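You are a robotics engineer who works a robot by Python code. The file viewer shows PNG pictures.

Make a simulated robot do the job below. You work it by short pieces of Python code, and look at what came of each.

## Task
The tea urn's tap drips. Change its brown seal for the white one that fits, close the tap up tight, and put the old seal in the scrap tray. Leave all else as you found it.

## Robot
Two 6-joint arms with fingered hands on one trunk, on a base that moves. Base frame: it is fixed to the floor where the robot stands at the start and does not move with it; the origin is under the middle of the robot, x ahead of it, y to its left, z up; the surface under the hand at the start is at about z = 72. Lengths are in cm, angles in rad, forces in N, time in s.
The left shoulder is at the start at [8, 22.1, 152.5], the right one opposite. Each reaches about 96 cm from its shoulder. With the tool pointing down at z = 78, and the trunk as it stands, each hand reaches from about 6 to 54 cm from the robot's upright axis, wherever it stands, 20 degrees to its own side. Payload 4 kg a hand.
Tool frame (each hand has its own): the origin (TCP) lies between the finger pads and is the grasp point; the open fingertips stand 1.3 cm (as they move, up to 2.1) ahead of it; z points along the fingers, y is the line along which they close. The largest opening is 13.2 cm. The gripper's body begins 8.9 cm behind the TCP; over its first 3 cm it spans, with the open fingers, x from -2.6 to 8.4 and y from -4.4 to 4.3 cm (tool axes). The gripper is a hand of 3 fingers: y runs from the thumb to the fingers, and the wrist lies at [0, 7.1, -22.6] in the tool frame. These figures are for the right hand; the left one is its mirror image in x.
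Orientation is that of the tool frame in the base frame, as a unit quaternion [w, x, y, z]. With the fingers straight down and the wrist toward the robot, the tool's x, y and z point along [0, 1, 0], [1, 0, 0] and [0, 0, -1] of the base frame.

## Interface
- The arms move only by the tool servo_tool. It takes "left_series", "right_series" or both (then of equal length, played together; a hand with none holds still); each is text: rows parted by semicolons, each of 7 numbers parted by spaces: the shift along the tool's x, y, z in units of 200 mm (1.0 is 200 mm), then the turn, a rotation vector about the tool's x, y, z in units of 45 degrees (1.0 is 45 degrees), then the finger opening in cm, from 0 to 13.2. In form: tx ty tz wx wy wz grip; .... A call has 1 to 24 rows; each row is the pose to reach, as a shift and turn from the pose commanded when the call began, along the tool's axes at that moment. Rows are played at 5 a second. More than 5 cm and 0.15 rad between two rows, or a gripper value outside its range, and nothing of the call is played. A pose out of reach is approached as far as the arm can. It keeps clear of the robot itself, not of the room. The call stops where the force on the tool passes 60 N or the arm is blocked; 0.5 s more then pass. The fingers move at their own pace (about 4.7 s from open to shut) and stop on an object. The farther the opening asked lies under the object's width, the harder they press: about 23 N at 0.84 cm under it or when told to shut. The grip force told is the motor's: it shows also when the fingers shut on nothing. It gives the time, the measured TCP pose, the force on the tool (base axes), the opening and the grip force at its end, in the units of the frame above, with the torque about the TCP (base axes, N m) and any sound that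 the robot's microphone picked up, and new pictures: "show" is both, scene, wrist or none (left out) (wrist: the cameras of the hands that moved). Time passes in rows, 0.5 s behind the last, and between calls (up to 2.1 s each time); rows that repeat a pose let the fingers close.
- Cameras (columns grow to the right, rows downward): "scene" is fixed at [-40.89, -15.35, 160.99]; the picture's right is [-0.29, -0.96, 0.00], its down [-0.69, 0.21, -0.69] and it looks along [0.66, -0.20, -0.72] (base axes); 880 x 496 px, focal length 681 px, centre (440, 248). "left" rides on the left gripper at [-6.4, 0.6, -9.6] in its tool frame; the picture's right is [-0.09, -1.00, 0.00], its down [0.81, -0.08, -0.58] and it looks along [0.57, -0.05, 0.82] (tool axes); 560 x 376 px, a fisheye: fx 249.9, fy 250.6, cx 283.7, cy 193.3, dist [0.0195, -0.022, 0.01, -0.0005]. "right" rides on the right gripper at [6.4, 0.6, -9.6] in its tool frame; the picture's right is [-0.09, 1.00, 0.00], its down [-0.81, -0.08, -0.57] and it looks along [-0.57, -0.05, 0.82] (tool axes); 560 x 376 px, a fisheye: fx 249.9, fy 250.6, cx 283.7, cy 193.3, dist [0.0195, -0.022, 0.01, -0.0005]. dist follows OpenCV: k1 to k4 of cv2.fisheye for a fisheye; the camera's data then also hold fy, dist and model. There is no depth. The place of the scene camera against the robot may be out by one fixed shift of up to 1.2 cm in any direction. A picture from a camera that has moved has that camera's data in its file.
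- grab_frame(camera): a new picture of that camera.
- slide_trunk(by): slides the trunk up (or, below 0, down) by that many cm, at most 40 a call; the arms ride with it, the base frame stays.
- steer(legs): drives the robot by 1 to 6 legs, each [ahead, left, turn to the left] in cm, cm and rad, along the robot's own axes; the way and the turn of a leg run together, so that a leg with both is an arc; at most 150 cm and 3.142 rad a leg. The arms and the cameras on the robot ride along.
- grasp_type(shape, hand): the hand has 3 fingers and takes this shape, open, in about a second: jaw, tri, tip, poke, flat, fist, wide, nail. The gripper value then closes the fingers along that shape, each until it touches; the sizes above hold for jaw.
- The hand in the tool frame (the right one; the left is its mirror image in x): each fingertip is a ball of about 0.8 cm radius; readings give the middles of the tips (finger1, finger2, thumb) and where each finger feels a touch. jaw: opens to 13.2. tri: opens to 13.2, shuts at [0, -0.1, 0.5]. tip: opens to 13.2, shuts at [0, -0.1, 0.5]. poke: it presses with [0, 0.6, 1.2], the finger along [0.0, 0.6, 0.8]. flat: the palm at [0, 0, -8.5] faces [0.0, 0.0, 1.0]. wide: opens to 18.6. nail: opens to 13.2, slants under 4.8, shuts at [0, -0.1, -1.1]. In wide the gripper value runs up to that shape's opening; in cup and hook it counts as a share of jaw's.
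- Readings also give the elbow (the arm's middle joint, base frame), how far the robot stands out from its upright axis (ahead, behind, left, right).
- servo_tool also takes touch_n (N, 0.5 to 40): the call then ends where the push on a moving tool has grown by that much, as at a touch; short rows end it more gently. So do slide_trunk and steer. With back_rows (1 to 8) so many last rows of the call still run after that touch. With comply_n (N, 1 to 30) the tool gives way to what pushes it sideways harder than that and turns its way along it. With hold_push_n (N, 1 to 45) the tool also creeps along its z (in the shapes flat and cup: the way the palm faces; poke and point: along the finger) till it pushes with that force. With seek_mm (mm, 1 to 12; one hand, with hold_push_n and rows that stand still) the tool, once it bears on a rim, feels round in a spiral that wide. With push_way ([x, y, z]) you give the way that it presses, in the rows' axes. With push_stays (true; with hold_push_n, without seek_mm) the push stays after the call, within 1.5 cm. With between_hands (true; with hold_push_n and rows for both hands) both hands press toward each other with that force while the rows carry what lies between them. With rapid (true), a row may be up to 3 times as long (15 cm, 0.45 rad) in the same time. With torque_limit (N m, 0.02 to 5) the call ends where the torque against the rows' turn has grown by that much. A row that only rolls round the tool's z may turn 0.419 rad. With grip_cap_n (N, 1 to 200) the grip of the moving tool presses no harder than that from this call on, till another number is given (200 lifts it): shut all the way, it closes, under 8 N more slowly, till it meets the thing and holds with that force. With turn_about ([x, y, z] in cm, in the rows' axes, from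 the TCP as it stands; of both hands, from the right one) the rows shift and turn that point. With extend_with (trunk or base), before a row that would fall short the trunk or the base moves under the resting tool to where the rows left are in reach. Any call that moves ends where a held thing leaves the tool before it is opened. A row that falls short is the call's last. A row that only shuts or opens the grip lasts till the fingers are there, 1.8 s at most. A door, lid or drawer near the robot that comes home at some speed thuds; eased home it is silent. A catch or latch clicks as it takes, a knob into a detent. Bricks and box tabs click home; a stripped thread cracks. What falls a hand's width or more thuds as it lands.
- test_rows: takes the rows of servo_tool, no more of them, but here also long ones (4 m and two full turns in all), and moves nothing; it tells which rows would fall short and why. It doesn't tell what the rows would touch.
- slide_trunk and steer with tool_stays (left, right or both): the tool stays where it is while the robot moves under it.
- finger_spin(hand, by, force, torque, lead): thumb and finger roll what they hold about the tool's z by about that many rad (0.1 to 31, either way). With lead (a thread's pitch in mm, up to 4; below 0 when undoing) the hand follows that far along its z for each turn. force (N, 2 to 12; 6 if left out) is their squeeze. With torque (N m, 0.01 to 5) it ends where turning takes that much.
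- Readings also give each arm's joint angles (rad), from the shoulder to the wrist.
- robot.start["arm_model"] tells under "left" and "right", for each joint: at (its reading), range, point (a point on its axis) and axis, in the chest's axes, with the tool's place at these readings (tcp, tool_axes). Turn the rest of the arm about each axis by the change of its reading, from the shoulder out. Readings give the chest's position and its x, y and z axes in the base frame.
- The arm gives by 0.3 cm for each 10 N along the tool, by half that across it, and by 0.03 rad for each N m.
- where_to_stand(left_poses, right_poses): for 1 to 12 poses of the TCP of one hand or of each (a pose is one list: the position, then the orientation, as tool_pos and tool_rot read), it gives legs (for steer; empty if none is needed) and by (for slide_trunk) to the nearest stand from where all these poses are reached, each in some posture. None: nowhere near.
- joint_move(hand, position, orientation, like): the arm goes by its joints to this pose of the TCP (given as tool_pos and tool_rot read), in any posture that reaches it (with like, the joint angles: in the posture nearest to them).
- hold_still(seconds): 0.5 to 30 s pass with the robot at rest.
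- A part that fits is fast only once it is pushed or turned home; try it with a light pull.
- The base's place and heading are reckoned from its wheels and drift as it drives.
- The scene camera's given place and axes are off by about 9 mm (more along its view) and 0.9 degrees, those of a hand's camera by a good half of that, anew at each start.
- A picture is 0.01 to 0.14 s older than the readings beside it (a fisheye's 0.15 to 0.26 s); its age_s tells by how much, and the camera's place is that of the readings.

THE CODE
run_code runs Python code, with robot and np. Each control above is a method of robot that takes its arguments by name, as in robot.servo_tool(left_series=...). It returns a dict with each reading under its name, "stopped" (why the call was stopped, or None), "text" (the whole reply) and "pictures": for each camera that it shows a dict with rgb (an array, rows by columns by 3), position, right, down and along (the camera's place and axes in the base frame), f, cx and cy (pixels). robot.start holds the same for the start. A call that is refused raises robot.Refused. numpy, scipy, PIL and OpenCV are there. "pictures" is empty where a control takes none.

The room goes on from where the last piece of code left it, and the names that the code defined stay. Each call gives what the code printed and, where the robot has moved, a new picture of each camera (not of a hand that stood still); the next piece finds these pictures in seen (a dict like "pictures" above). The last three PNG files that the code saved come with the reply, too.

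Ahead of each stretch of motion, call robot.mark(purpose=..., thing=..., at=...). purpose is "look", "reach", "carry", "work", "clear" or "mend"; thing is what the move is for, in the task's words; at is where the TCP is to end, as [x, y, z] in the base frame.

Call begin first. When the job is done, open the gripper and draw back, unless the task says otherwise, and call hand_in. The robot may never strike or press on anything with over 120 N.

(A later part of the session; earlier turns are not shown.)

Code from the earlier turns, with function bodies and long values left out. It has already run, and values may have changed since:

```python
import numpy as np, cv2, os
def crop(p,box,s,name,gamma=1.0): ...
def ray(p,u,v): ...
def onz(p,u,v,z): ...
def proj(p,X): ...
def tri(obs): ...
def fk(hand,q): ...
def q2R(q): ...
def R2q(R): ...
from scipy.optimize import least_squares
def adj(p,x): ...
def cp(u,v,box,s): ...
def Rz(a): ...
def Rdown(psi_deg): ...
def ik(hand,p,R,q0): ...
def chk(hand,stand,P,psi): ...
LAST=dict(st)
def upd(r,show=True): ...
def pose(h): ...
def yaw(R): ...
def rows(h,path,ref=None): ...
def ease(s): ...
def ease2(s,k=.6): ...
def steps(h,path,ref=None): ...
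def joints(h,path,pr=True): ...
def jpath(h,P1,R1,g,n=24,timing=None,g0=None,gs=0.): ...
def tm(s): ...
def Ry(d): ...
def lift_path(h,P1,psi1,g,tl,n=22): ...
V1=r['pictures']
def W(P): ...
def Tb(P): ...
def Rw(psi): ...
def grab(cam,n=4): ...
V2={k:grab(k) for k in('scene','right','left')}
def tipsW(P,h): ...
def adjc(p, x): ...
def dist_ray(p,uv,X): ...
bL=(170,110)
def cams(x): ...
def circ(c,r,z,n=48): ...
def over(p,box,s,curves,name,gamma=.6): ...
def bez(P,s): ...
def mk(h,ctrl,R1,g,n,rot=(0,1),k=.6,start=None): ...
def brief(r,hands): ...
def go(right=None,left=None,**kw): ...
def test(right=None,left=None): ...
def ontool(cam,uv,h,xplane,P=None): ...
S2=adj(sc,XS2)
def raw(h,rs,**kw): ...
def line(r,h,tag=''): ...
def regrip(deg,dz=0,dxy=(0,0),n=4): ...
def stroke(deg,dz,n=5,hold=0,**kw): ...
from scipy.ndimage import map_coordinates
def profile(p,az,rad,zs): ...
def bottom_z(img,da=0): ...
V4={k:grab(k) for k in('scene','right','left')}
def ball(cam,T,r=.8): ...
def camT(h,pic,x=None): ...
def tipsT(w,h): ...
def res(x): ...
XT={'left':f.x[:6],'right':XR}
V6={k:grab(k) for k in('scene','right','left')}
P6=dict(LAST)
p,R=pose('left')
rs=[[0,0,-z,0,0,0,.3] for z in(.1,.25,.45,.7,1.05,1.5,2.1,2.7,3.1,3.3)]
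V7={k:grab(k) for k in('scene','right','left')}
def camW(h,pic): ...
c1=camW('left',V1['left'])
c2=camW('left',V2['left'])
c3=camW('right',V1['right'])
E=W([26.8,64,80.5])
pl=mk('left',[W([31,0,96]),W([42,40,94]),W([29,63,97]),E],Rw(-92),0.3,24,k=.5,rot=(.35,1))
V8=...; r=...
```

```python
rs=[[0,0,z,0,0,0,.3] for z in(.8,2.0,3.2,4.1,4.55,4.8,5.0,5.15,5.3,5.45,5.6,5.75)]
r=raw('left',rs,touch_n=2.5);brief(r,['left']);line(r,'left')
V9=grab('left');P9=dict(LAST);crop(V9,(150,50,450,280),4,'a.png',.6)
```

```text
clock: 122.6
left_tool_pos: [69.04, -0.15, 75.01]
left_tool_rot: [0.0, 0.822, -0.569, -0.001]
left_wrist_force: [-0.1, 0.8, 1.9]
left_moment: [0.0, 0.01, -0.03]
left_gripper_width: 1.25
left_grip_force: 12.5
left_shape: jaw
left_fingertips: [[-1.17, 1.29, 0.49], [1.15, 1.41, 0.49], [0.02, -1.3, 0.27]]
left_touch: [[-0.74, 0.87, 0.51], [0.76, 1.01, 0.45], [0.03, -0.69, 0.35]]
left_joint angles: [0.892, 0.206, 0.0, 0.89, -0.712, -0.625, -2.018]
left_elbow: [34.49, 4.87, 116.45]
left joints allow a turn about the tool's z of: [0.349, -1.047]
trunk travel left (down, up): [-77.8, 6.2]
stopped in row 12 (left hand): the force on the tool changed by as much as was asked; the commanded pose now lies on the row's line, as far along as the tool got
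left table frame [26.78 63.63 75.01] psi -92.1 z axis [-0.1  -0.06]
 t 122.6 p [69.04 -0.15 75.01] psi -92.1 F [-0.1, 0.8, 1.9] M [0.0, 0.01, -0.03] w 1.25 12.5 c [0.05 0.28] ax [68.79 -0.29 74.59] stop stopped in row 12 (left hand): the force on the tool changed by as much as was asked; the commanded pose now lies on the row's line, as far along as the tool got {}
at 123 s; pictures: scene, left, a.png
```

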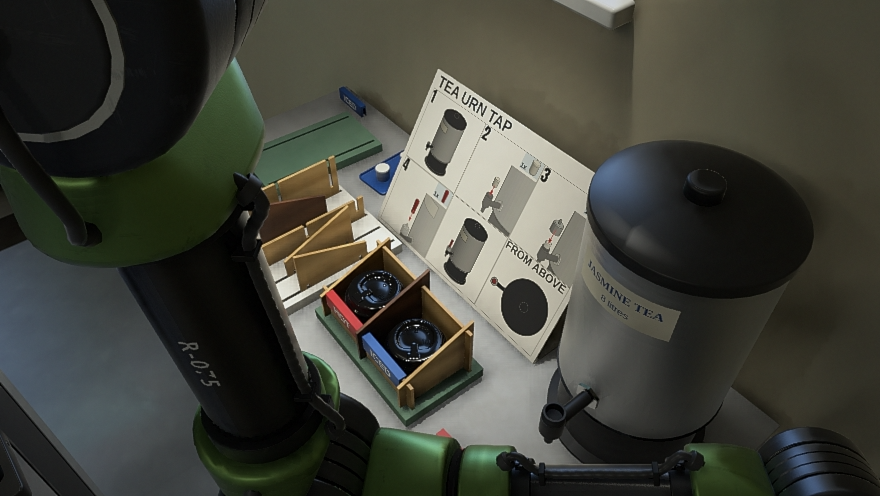

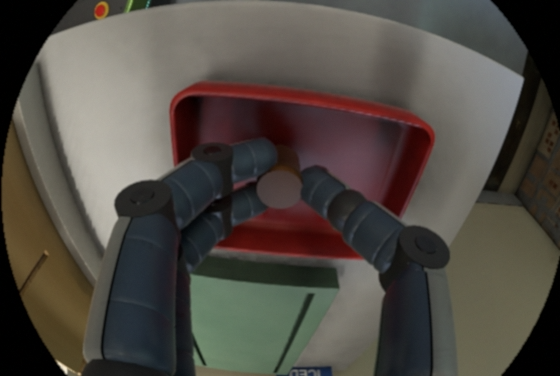

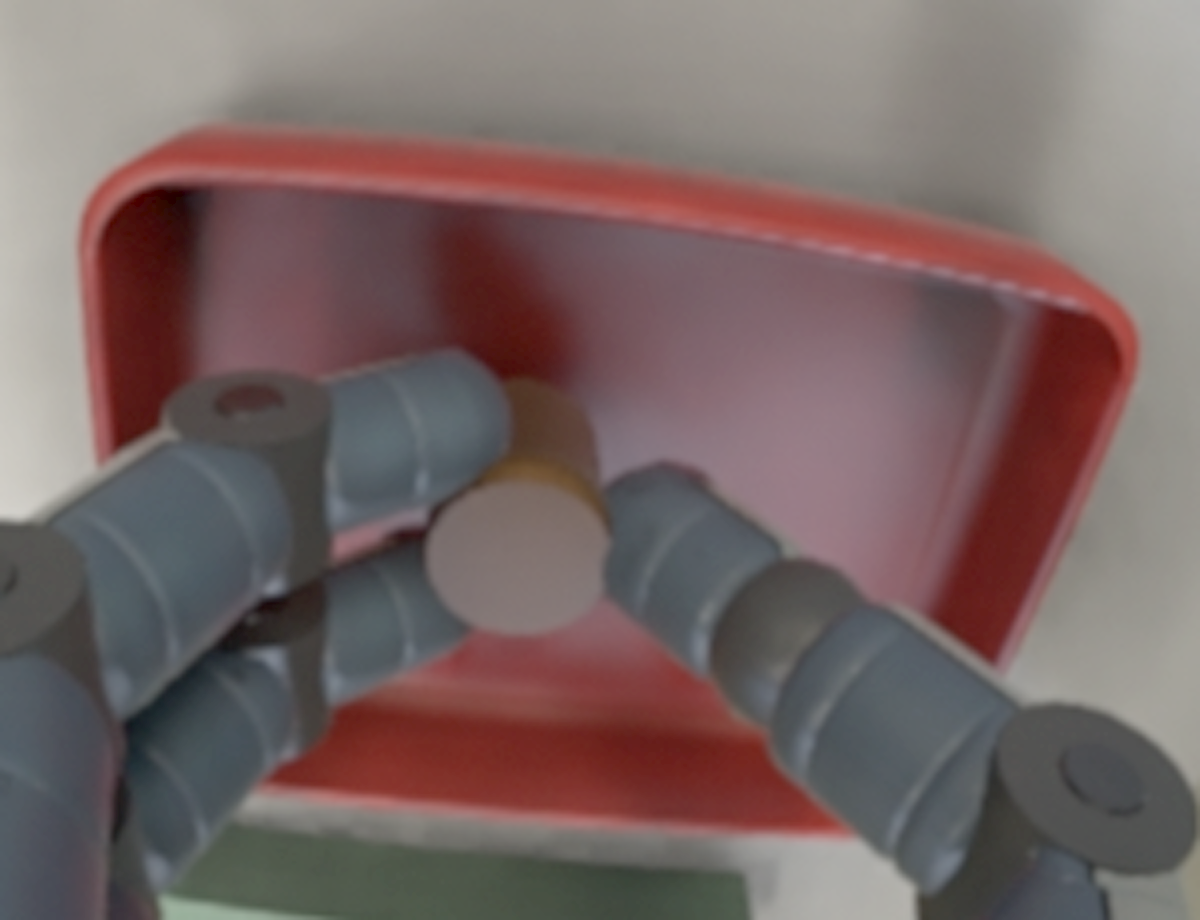

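```python
p,R=pose('left')
robot.mark(purpose='clear',thing="the old brown seal",at=list(p))
E=W([58,46,97])
pl=mk('left',[p+[0,0,16],W([42,58,97]),E],Rw(-146),4.2,18,k=.7,rot=(.12,1))
print(np.array([Tb(p) for p,_,_ in pl])[:6]);print(joints('left',pl,False)[1::2,3:])
if test(left=pl):
    r=raw('left',[[0,0,0,0,0,0,4.2]]);line(r,'left')
    robot.mark(purpose='reach',thing="the white seal",at=list(E))
    r=go(left=pl)
    V10={k:grab(k) for k in('scene','left')};P10=dict(LAST)
    crop(V10['left'],(0,0,560,376),2.4,'a.png',.7)
```

```text
[[26.81 63.63 76.09]
 [26.93 63.58 77.71]
 [27.28 63.44 79.78]
 [27.98 63.16 82.18]
 [29.14 62.68 84.73]
 [30.84 61.94 87.25]]
[[  51.    9.   60.  -36.  -41. -122.    0.]
 [  49.    6.   72.  -31.  -48. -130.    0.]
 [  46.    5.   82.  -24.  -54. -140.    0.]
 [  41.    6.   88.  -21.  -59. -147.    0.]
 [  34.    9.   88.  -18.  -62. -151.    0.]
 [  28.   14.   85.  -16.  -62. -155.    0.]
 [  23.   18.   80.  -14.  -61. -158.    0.]
 [  20.   22.   75.  -13.  -59. -160.    0.]
 [  18.   25.   71.  -12.  -57. -161.    0.]]
(np.float64(3.53), 0.08)
every row is in reach
left fingertips at the last pose, as now bent (base frame): [[64.6, -34.0, 96.5], [63.2, -36.0, 96.5], [66.2, -36.5, 96.7]]
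 t 123.9 p [69.09 -0.16 75.01] psi -92.1 F [-0.2, 0.17, 0.62] M [-0.01, -0.01, 0.02] w 4.18 0.0 c [-0.04  0.09] ax [68.99 -0.15 74.5 ] stop None {}
clock: 128.3
left_tool_pos: [64.8, -35.68, 97.13]
left_tool_rot: [-0.003, -0.477, 0.879, -0.001]
left_wrist_force: [0.8, -0.2, -0.5]
left_moment: [0.01, -0.01, 0.0]
left_gripper_width: 4.22
left_grip_force: 0.0
left_shape: jaw
left_fingertips: [[-1.22, 2.91, 0.49], [1.14, 2.91, 0.56], [0.01, -3.06, 0.4]]
left_joint angles: [0.318, 0.417, 0.0, 1.265, -0.197, -1.009, -2.824]
left_elbow: [36.35, -5.48, 119.83]
left joints allow a turn about the tool's z of: [0.0, -1.92]
trunk travel left (down, up): [-77.8, 6.2]
left table frame [57.92 46.01 97.13] psi -145.7 z axis [ 0.15 -0.33]
at 128 s; pictures: scene, left, a.png
```

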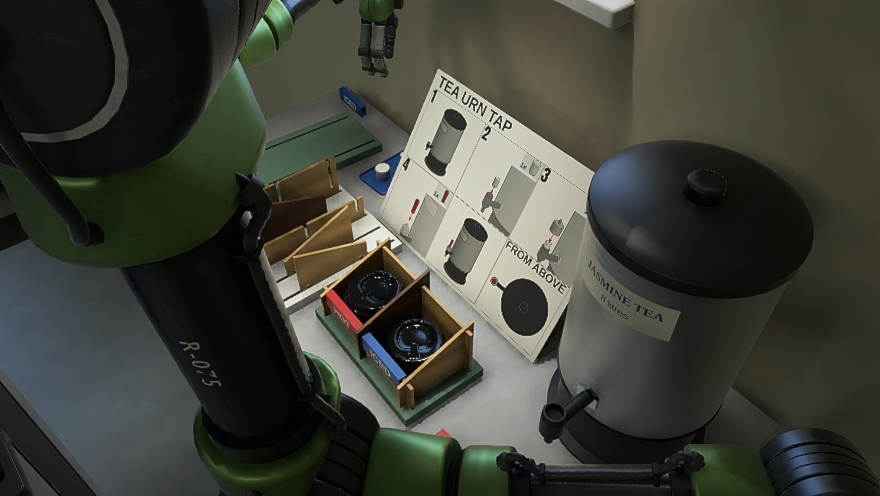

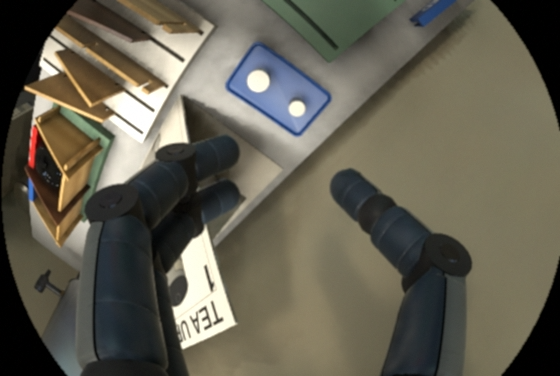

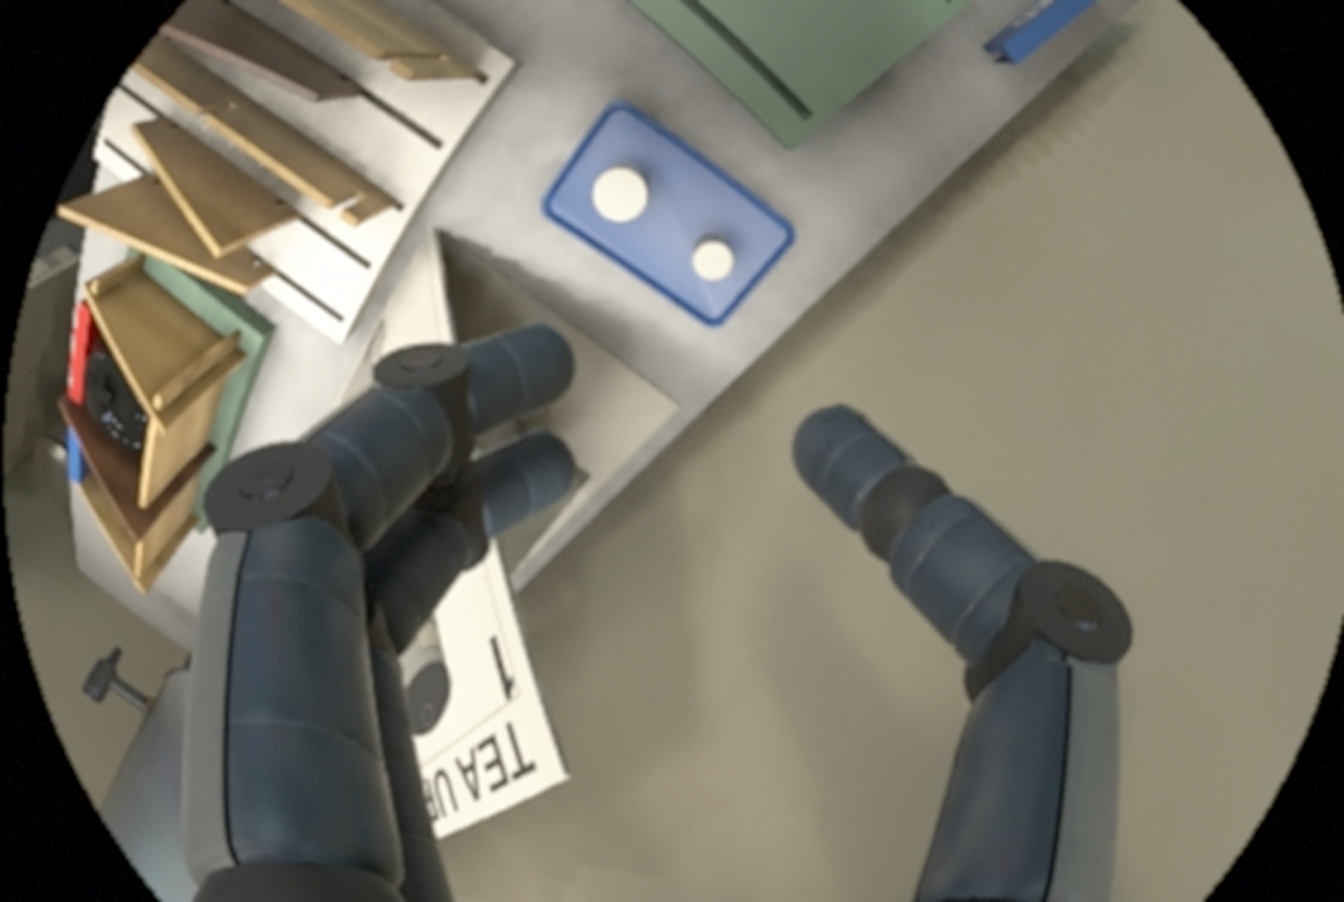

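```python
c10=camW('left',V10['left'])
def disc(cam,uv,z,thr=None,rad=25):
    g=cam['rgb'][:,:,0].astype(float);u,v=map(int,uv);s=6
    sub=cv2.resize(g[v-rad:v+rad,u-rad:u+rad],None,fx=s,fy=s,interpolation=cv2.INTER_CUBIC)
    thr=thr or (g[v,u]+np.percentile(sub,35))/2
    n,lab=cv2.connectedComponents((sub>thr).astype(np.uint8));m=(lab==lab[rad*s,rad*s]).astype(np.uint8)
    cn=max(cv2.findContours(m,cv2.RETR_EXTERNAL,cv2.CHAIN_APPROX_NONE)[0],key=len)[::4,0]
    X=np.array([onz(cam,u-rad+(a+.5)/s-.5,v-rad+(b+.5)/s-.5,z)[:2] for a,b in cn])
    f=least_squares(lambda x:np.linalg.norm(X-x[:2],axis=1)-x[2],np.r_[X.mean(0),1],loss='soft_l1',f_scale=.03);return f.x,np.std(f.fun)
for uv in[(258,81),(297,108)]:
    x,e=disc(c10,uv,75.25);print(Tb([x[0],x[1],75.25]),'dia',2*x[2],e)
print('card top',Tb(tri([(c10,570/2.4-.5,777/2.4-.5),(S2,438,68.5),(c2,334,330.5)])[0]),'card foot',Tb(onz(c10,437/2.4,230/2.4,72)),Tb(onz(c10,683/2.4,405/2.4,72)))
print('table back',[Tb(onz(c10,u/2.4,v/2.4,72)) for u,v in[(750,365),(900,222),(1000,130)]])
print('shadow edge', [Tb(onz(c10,u/2.4,v/2.4,72)) for u,v in[(1000,180)]])
c8=camW('left',V8['left']);print('skirting',[Tb(onz(c8,u/2.4,v/2.4,0)) for u,v in[(1055,430),(1140,440)]])
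print(proj(S2,tipsW(P10,'left')))
crop(V10['left'],(210,30,350,150),8,'a.png',1)
```

```text
[55.05 44.74 75.25] dia 2.7872281087586726 0.014904389775755948
[61.07 44.99 75.25] dia 2.104959408631733 0.013124889394971397
card top [62.12 35.81 98.76] card foot [47.44 35.91 72.  ] [66.76 35.76 72.  ]
table back [array([68.16, 40.77, 72.  ]), array([68.51, 53.77, 72.  ]), array([68.83, 62.49, 72.  ])]
shadow edge [array([71.15, 60.4 , 72.  ])]
skirting [array([ 71.05, 142.02,   0.  ]), array([ 71.45, 168.13,   0.  ])]
[[372.3   69.34]
 [385.08  71.55]
 [390.08  52.64]]
at 128 s; pictures: a.png
```

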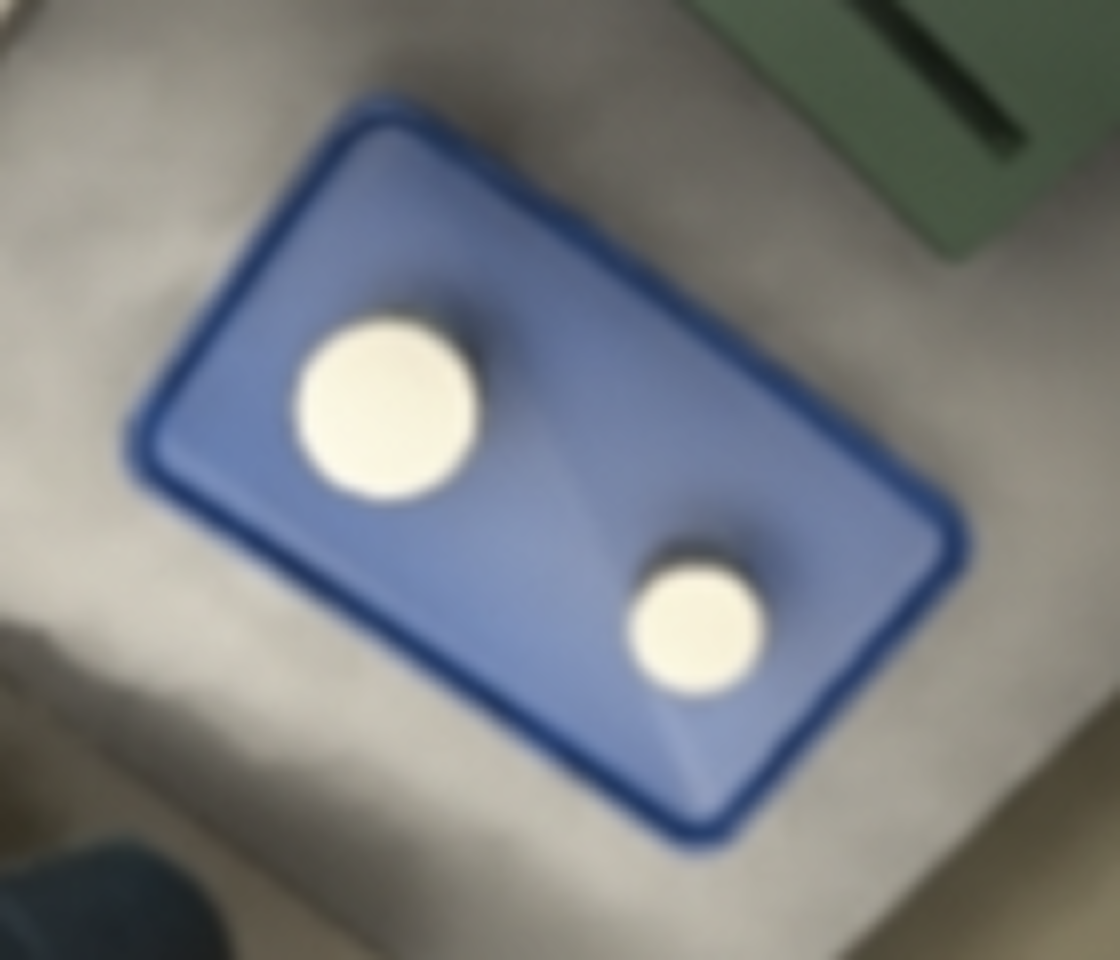

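```python
SE=np.r_[x[:2],75.25]
robot.mark(purpose='reach',thing="the white seal that fits",at=list(SE-[0,0,.2]))
r=upd(robot.slide_trunk(by=-14.5),False);brief(r,['left','right'])
RS=Rw(-149);E=SE+[0,0,2.7]-RS@[0,.15,0]
pl=mk('left',[E+[0,0,1.5],E],RS,3.2,6)
if r['stopped'] is None and test(left=pl):
    r=go(left=pl)
    V11={k:grab(k) for k in('scene','left')};P11=dict(LAST)
    crop(V11['left'],(150,50,450,280),4,'a.png',.7);crop(V11['scene'],(270,10,470,230),5,'b.png',.6)
```

```text
clock: 130.5
left_tool_pos: [64.91, -35.73, 82.54]
left_tool_rot: [-0.002, -0.477, 0.879, 0.0]
left_wrist_force: [-0.6, 0.0, 0.3]
left_moment: [-0.01, 0.0, -0.03]
left_gripper_width: 4.22
left_grip_force: 0.1
left_shape: jaw
left_fingertips: [[-1.22, 2.91, 0.49], [1.14, 2.91, 0.56], [0.01, -3.06, 0.4]]
left_joint angles: [0.318, 0.417, 0.0, 1.265, -0.199, -1.011, -2.824]
left_elbow: [36.09, -5.75, 105.15]
right_tool_pos: [-37.53, -45.02, 81.72]
right_tool_rot: [-0.003, 0.538, 0.843, -0.003]
right_wrist_force: [0.1, 0.0, -1.2]
right_moment: [-0.03, -0.02, 0.0]
right_gripper_width: 3.22
right_grip_force: 15.9
right_shape: jaw
right_fingertips: [[1.2, 2.17, 0.51], [-1.17, 2.13, 0.45], [-0.1, -2.51, 0.43]]
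right_touch: [[0.9, 1.71, 0.52], [-0.92, 1.73, 0.47], [0.11, -1.77, 0.41]]
right_joint angles: [0.819, -0.065, 0.0, 1.864, -0.466, -1.267, -2.398]
right_elbow: [-17.32, -10.46, 100.66]
trunk travel left (down, up): [-63.3, 20.7]
left table frame [58.01 46.09 82.54] psi -145.7 z axis [ 0.02 -0.23]
right table frame [ 27.05 -52.    81.72] psi 92.2 z axis [-0.09 -0.48]
(np.float64(1.22), 0.012)
every row is in reach
left fingertips at the last pose, as now bent (base frame): [[63.7, -36.3, 77.5], [62.2, -38.2, 77.5], [67.7, -40.8, 77.6]]
clock: 132.5
left_tool_pos: [65.36, -39.07, 77.97]
left_tool_rot: [0.0, -0.451, 0.893, 0.001]
left_wrist_force: [0.7, 0.0, 0.6]
left_moment: [0.01, 0.0, -0.02]
left_gripper_width: 3.15
left_grip_force: 0.2
left_shape: jaw
left_fingertips: [[-1.19, 2.33, 0.51], [1.19, 2.42, 0.47], [0.0, -2.48, 0.36]]
left_joint angles: [0.29, 0.525, 0.0, 0.956, -0.213, -0.808, -2.808]
left_elbow: [38.11, -8.74, 107.24]
left joints allow a turn about the tool's z of: [0.0, -1.047]
trunk travel left (down, up): [-63.3, 20.7]
left table frame [61.27 45.22 77.97] psi -149.1 z axis [-0.11 -0.01]
at 133 s; pictures: scene, right, left, a.png, b.png
```

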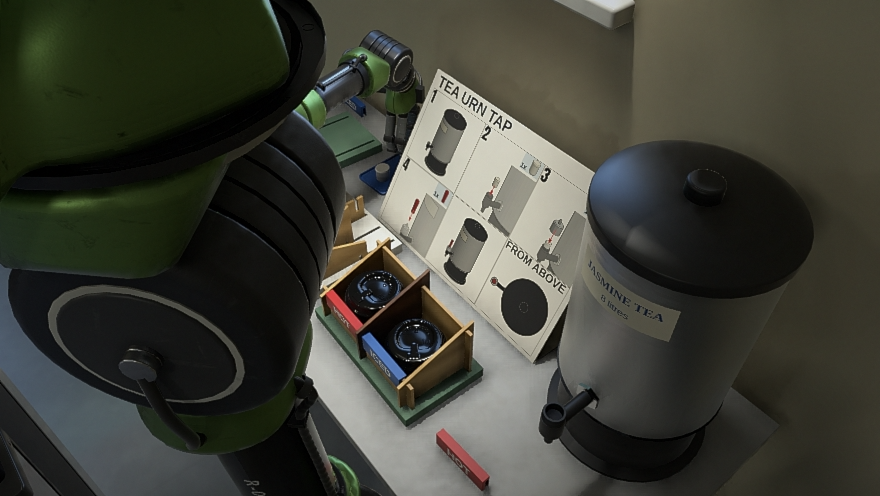

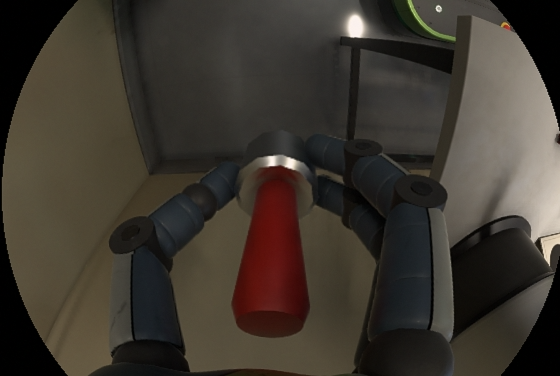

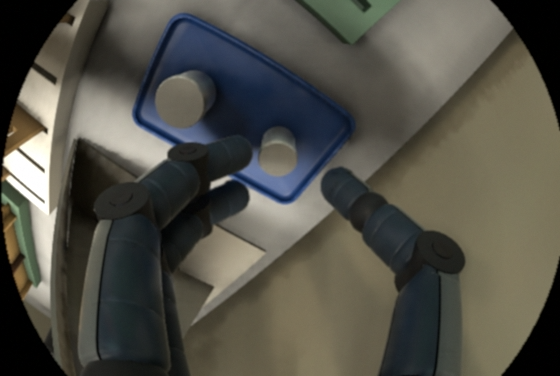

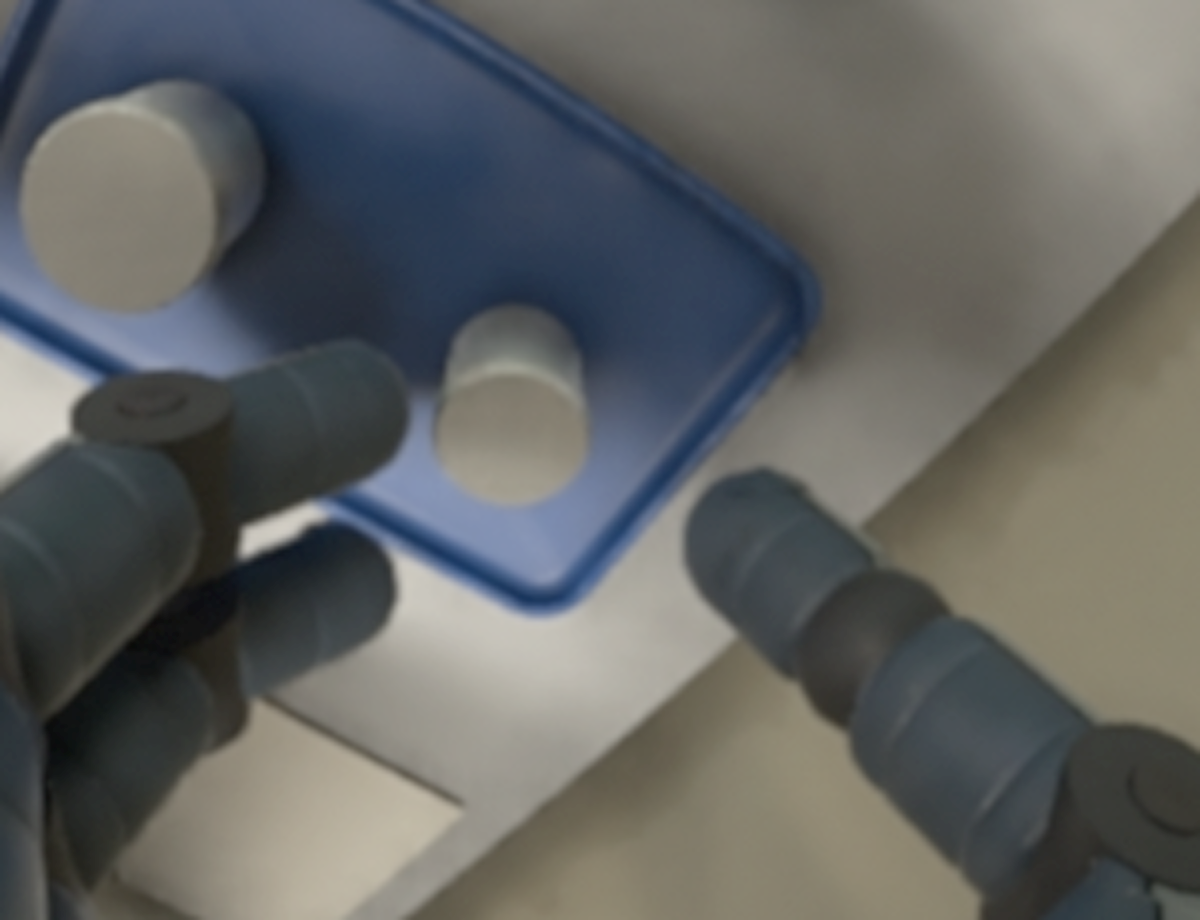

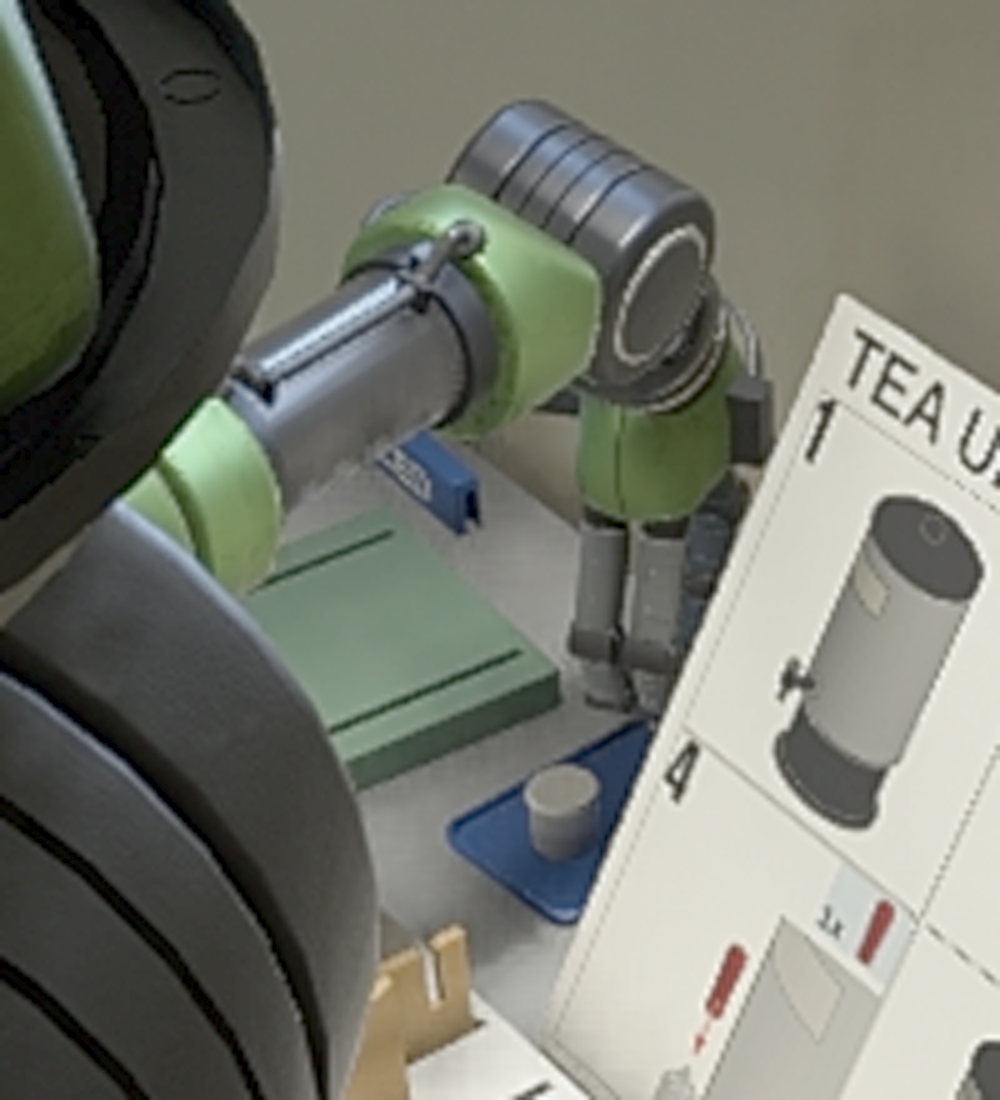

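```python
cT=camT('left',V11['left']);bb=(150,50)
for d in(-.3,-.15,0): print('old',onz(cT,*cp(519,557,bb,4),d),np.linalg.norm(onz(cT,*cp(426,552,bb,4),d+.1)-onz(cT,*cp(612,556,bb,4),d+.1)))
for d in(2.5,2.7,2.9,3.1): print('new',onz(cT,*cp(513,440,bb,4),d),np.linalg.norm(onz(cT,*cp(435,436,bb,4),d+.1)-onz(cT,*cp(591,440,bb,4),d+.1)))
c11=camW('left',V11['left'])
print(tri([(c11,*cp(513,440,bb,4)),(c10,*cp(697,628,(210,30),8))]),tri([(c11,*cp(118,211,bb,4)),(c10,*cp(387,409,(210,30),8))]))
print('big in tool',onz(cT,*cp(118,211,bb,4),2.8))
print('bottom edge old',[onz(cT,*cp(525,377,bb,4),d) for d in(2.7,2.85,3)],'new',[onz(cT,*cp(517,304,bb,4),d) for d in(5.6,5.8,6.0)])
```

```text
old [ 0.02  0.21 -0.3 ] 2.0675744526721127
old [ 0.12  0.2  -0.15] 2.1012840165777895
old [0.22 0.2  0.  ] 2.1349935804834677
new [0.04 0.33 2.5 ] 2.10389378566406
new [0.15 0.33 2.7 ] 2.1389579730349824
new [0.25 0.32 2.9 ] 2.174022160405905
new [0.35 0.32 3.1 ] 2.209086347776827
(array([ 65.15, -38.93,  75.24]), [0.023503218949245362, 0.023503218949277357]) (array([ 62.59, -33.42,  75.28]), [0.068172076699556, 0.068172076699546])
big in tool [-2.78  5.71  2.8 ]
bottom edge old [array([-0.8 ,  0.25,  2.7 ]), array([-0.73,  0.24,  2.85]), array([-0.67,  0.24,  3.  ])] new [array([-0.77,  0.4 ,  5.6 ]), array([-0.7,  0.4,  5.8]), array([-0.63,  0.4 ,  6.  ])]
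at 133 s; pictures: none, as the robot has not moved
```

```python
rs=[[.06*e,.14*e,2.9*e,0,0,0,2.6] for e in[ease2(i/5,.7) for i in range(1,6)]]
rs+=[rs[-1],rs[-1][:6]+[0.3],rs[-1][:6]+[0.3]]
r=raw('left',rs,grip_cap_n=12);brief(r,['left']);line(r,'left')
V12=grab('left');P12=dict(LAST);crop(V12,(150,50,450,280),4,'a.png',.6)
```

```text
clock: 135.4
left_tool_pos: [65.12, -38.89, 75.0]
left_tool_rot: [0.0, -0.45, 0.893, 0.001]
left_wrist_force: [-0.5, -1.2, -0.2]
left_mean force: [-0.16, 0.15, -0.03]
left_moment: [-0.01, 0.01, 0.02]
left_gripper_width: 1.22
left_grip_force: 11.8
left_shape: jaw
left_fingertips: [[-1.15, 1.31, 0.5], [1.2, 1.35, 0.42], [0.01, -1.4, 0.32]]
left_touch: [[-0.68, 0.92, 0.48], [0.71, 1.03, 0.47], [0.1, -0.76, 0.37]]
left_joint angles: [0.286, 0.545, 0.0, 0.838, -0.237, -0.714, -2.775]
left_elbow: [38.14, -9.19, 107.75]
left joints allow a turn about the tool's z of: [0.0, -0.873]
trunk travel left (down, up): [-63.3, 20.7]
left table frame [61.01 45.07 75.  ] psi -149.2 z axis [-0.11 -0.01]
 t 135.4 p [ 65.12 -38.89  75.  ] psi -149.2 F [-0.16, 0.15, -0.03] M [-0.01, 0.01, 0.02] w 1.22 11.8 c [0.04 0.22] ax [ 64.92 -38.79  74.59] stop None {}
at 135 s; pictures: scene, left, a.png
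```

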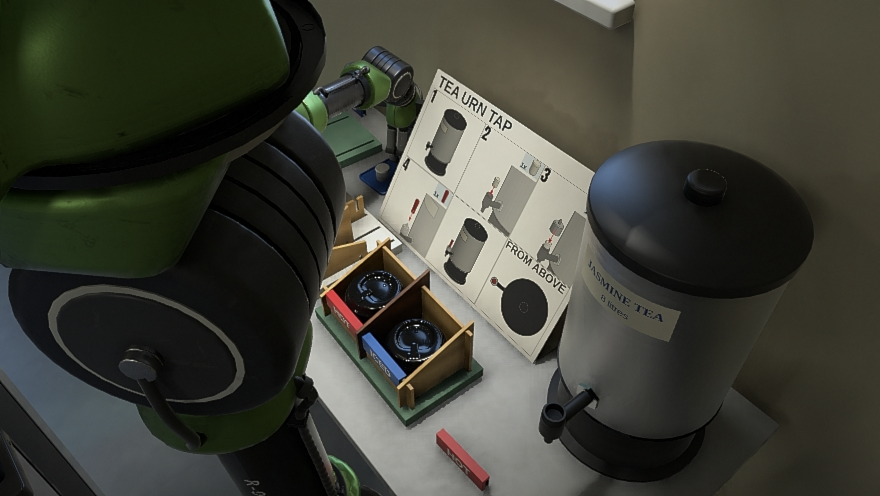

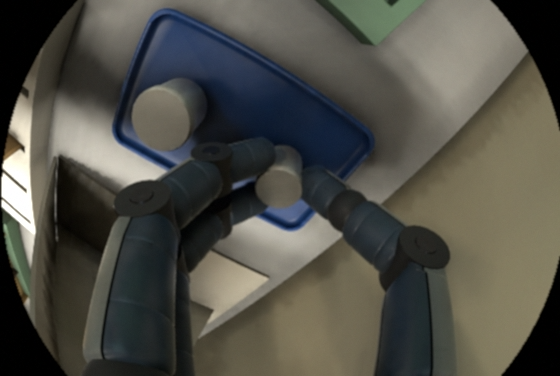

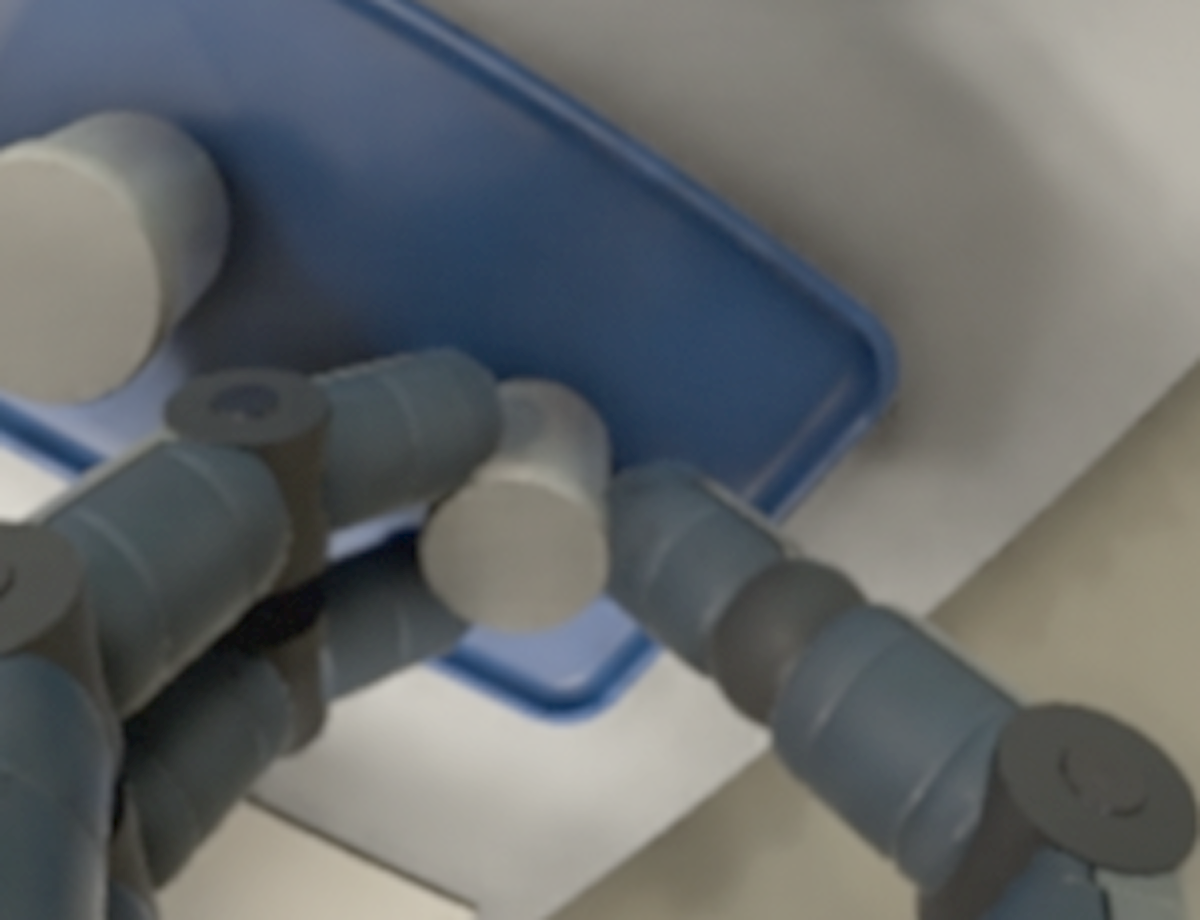

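```python
robot.mark(purpose='carry',thing="the white seal that fits",at=list(P6['left_tool_pos']))
r=upd(robot.slide_trunk(by=14.5),False);line(r,'left')
V13=grab('left');P13=dict(LAST)
E=np.array([-4.7,-38.7,94.0])
pl=mk('left',[W([40,47,97]),W([31,15,96.5]),W([31,-10,97]),E],Rw(-128),.3,24,k=.7,rot=(0.1,.8))
print(np.array([Tb(p) for p,_,_ in pl])[:12]);print(joints('left',pl,False)[1::3,3:])
if r['stopped'] is None and r['left_gripper_width']>.9 and test(left=pl):
    r=go(left=pl)
    V14={k:grab(k) for k in('scene','left','right')};P14=dict(LAST)
    a=np.hstack([V7['left']['rgb'][95:220,240:320],V14['left']['rgb'][95:220,240:320]]);crop(a,(0,0,160,125),8,'a.png',.55)
    crop(V14['right'],(495,150,560,235),12,'b.png',.6);crop(V13,(240,130,320,220),10,'c.png',.6)
```

```text
t 137.7 p [ 65.06 -38.96  89.4 ] psi -149.2 F [-0.3, -0.5, -0.1] M [0.0, 0.01, 0.03] w 1.22 12.1 c [0.04 0.22] ax [ 64.86 -38.86  88.99] stop None {}
[[59.86 45.06 89.83]
 [58.17 45.02 90.41]
 [56.03 44.72 91.13]
 [53.56 44.   91.92]
 [50.88 42.7  92.73]
 [48.17 40.76 93.49]
 [45.57 38.2  94.17]
 [43.18 35.12 94.74]
 [41.03 31.61 95.21]
 [39.14 27.79 95.58]
 [37.52 23.73 95.86]
 [36.14 19.53 96.05]]
[[  17.   25.   58.  -12.  -45. -162.    0.]
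 [  17.   11.   83.  -11.  -56. -162.    0.]
 [   8.   -3.  103.  -19.  -65. -150.    0.]
 [ -12.  -10.  112.  -32.  -77. -127.    0.]
 [ -36.   -6.  109.  -40.  -94. -105.    0.]
 [ -51.    5.   96.  -41. -106.  -89.    0.]
 [ -58.   19.   77.  -39. -107.  -78.    0.]
 [ -61.   30.   57.  -37. -102.  -71.    0.]]
(np.float64(4.43), 0.03)
every row is in reach
left fingertips at the last pose, as now bent (base frame): [[-5.6, -37.2, 93.5], [-6.3, -39.5, 93.5], [-3.3, -39.0, 93.7]]
clock: 143.6
left_tool_pos: [-4.64, -38.67, 93.85]
left_tool_rot: [-0.001, -0.606, 0.795, -0.003]
left_wrist_force: [0.4, -0.1, 0.0]
left_moment: [-0.01, 0.0, 0.0]
left_gripper_width: 1.3
left_grip_force: 12.2
left_shape: jaw
left_fingertips: [[-1.15, 1.31, 0.5], [1.15, 1.31, 0.57], [0.01, -1.4, 0.32]]
left_touch: [[-0.72, 0.96, 0.46], [0.7, 1.03, 0.52], [0.08, -0.72, 0.41]]
left_joint angles: [-1.073, 0.555, 0.0, 0.949, -0.654, -1.765, -1.213]
left_elbow: [9.68, -9.79, 122.56]
left joints allow a turn about the tool's z of: [1.745, -4.189]
trunk travel left (down, up): [-77.8, 6.2]
left table frame [ 33.88 -19.2   93.85] psi -128.1 z axis [ 0.36 -0.02]
at 144 s; pictures: scene, right, left, a.png, b.png, c.png
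```

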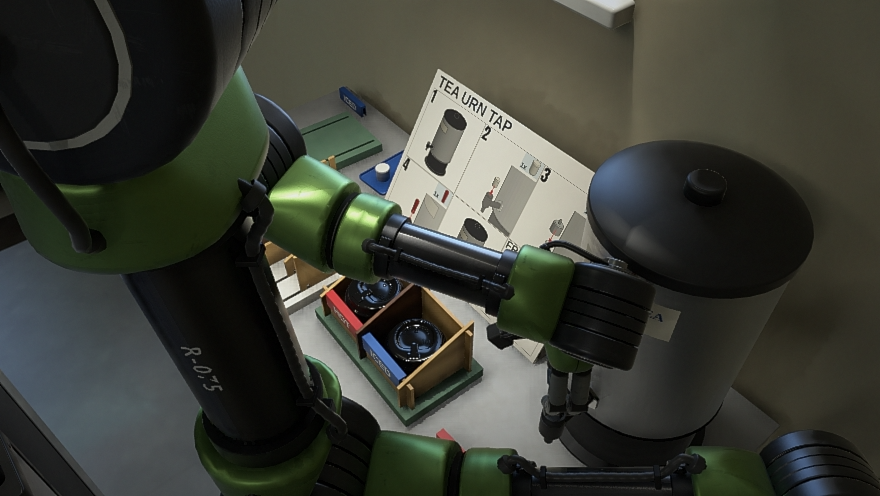

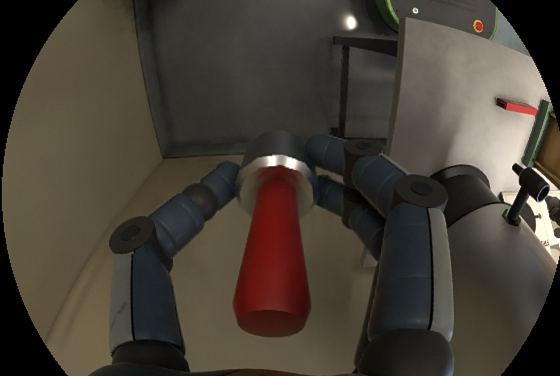

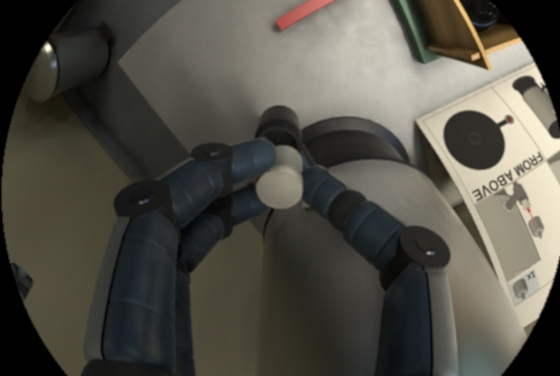

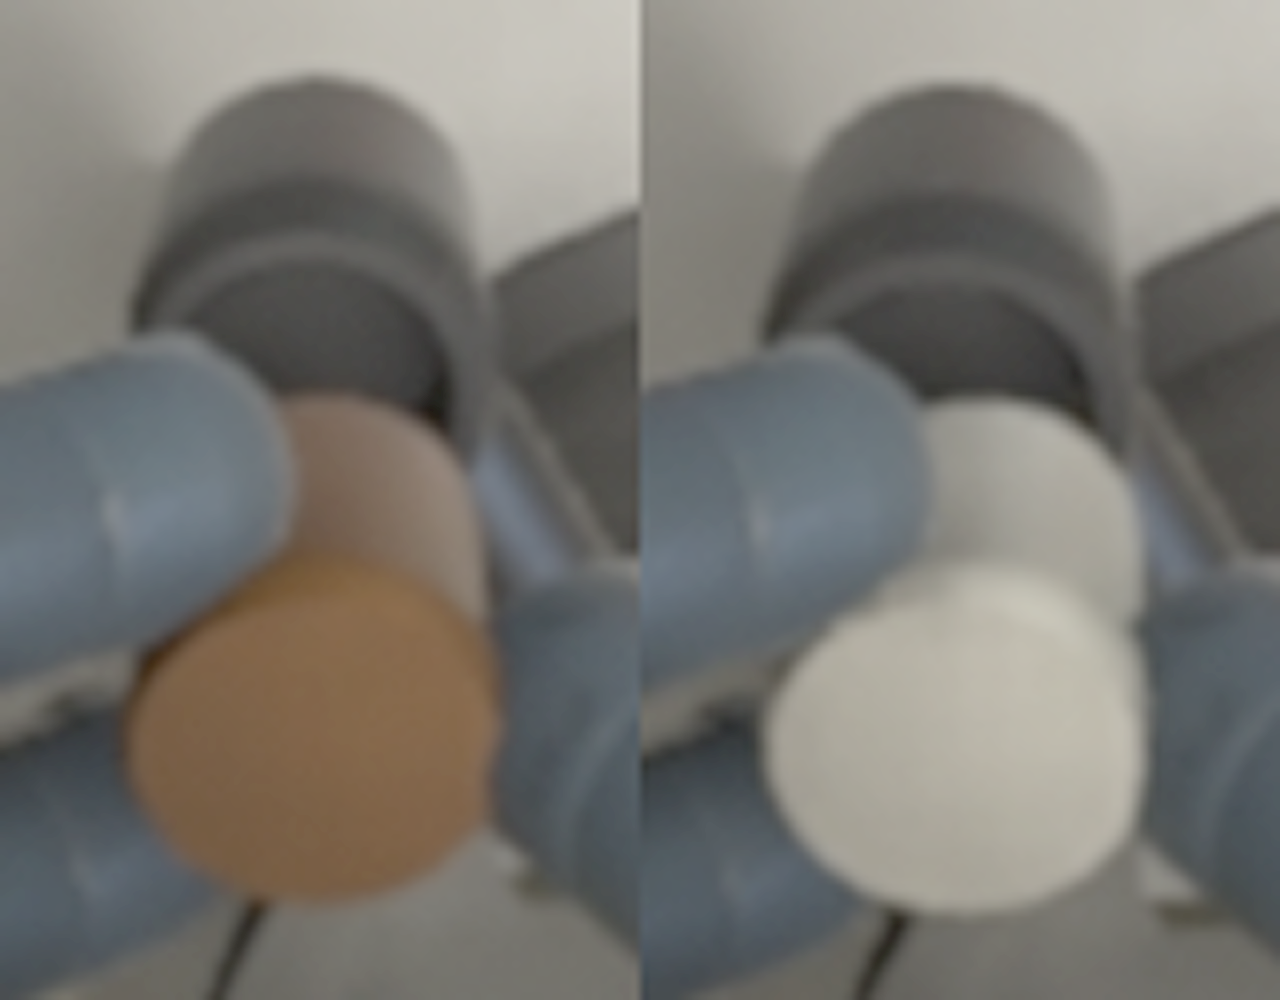

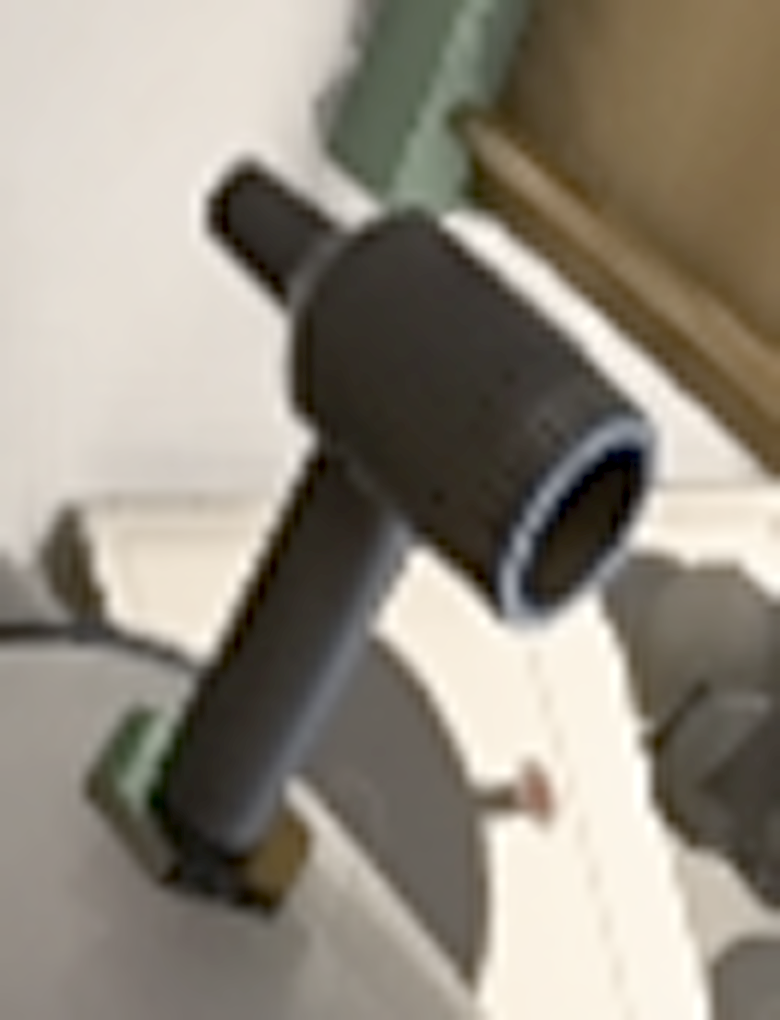

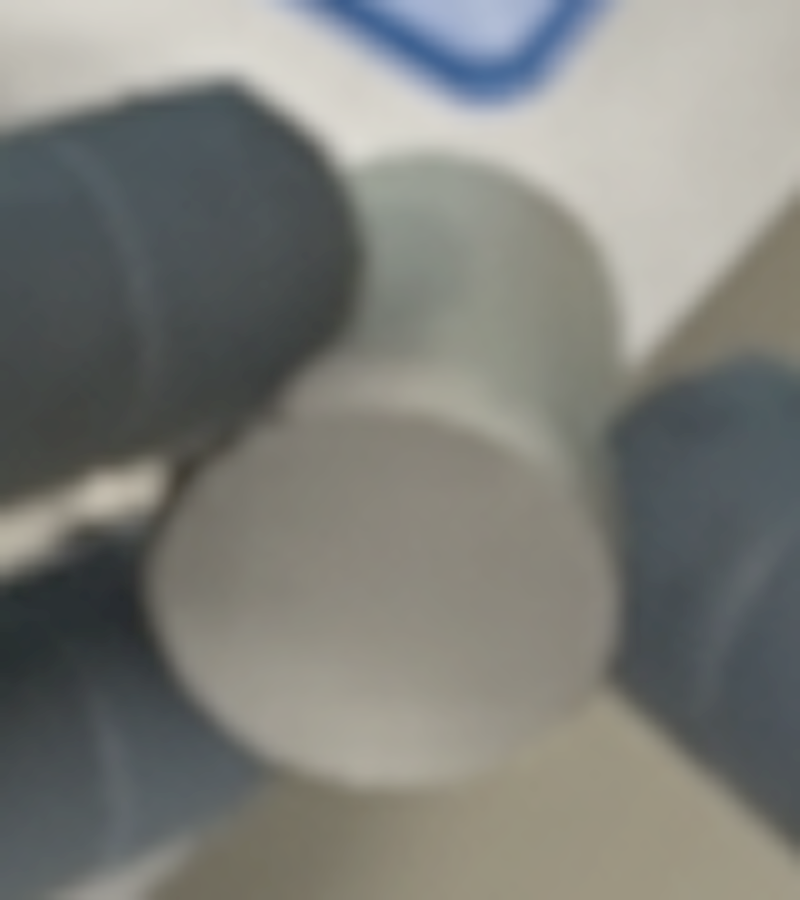

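```python
from scipy.ndimage import gaussian_filter
def fitc(cam,z,c0,r0,angs,sign,fixr=None,w=.16):
    g=gaussian_filter(cam['rgb'].astype(float).mean(2),.5);c=np.array(c0,float);r=r0
    for it in range(3):
        P=[]
        for a in np.radians(angs):
            rr=np.linspace(r-w,r+w,41);X=np.c_[c[0]+rr*np.cos(a),c[1]+rr*np.sin(a),np.full(41,z)];uv=proj(cam,X)
            v=map_coordinates(g,[uv[:,1],uv[:,0]],order=3);d=np.gradient(v);d=np.abs(d) if sign==0 else d*sign;P.append(X[np.argmax(d),:2])
        P=np.array(P)
        f=least_squares(lambda x:np.r_[np.linalg.norm(P-x[:2],axis=1)-x[2],(x[2]-(fixr or r0))*(10 if fixr else .05)],np.r_[c,r],loss='soft_l1',f_scale=.02);c,r=f.x[:2],f.x[2]
    return np.round(np.r_[c,r,np.std(f.fun)],3).tolist()
A=np.linspace(165,265,21)
cn=camT('left',V14['left']);co=camT('left',V7['left']);c13=camT('left',V13);c6=camT('left',V6['left'])
print('old bottom',fitc(co,2.8,[.15,.2],.93,A,-1),fitc(co,2.8,[.15,.2],.93,A,-1,.95))
print('new bottom',fitc(cn,2.75,[.15,.03],.93,A,-1),fitc(cn,2.75,[.15,.03],.93,A,-1,.95),fitc(c13,2.8,[.15,.03],.93,A,1,.95))
A2=np.linspace(-70,95,25)
print('old top',fitc(co,-.2,[.1,.2],1.05,A2,0,1.05),'new top',fitc(cn,-.25,[.1,.22],1.05,A2,-1,1.05))
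A3=np.linspace(135,250,24)
for nm,c_,z in(('old',co,4.7),('new',cn,4.07)):
    print(nm,'bore',fitc(c_,z,[.1,.3],1.1,A3,1),fitc(c_,z,[.1,.3],1.1,A3,1,1.1),'body',fitc(c_,z+4.2,[.1,.3],1.45,np.linspace(110,250,24),1,w=.3))
```

```text
old bottom [0.241, 0.159, 0.98, 0.01] [0.213, 0.141, 0.95, 0.01]
new bottom [0.349, 0.064, 1.086, 0.008] [0.22, -0.015, 0.95, 0.016] [0.255, -0.003, 0.95, 0.019]
old top [0.099, 0.199, 1.05, 0.054] new top [0.117, 0.192, 1.05, 0.009]
old bore [0.128, 0.358, 1.128, 0.007] [0.095, 0.348, 1.1, 0.009] body [0.179, 0.359, 1.491, 0.008]
new bore [0.073, 0.378, 1.132, 0.01] [0.034, 0.372, 1.1, 0.012] body [0.077, 0.381, 1.486, 0.008]
at 144 s; pictures: none, as the robot has not moved
```

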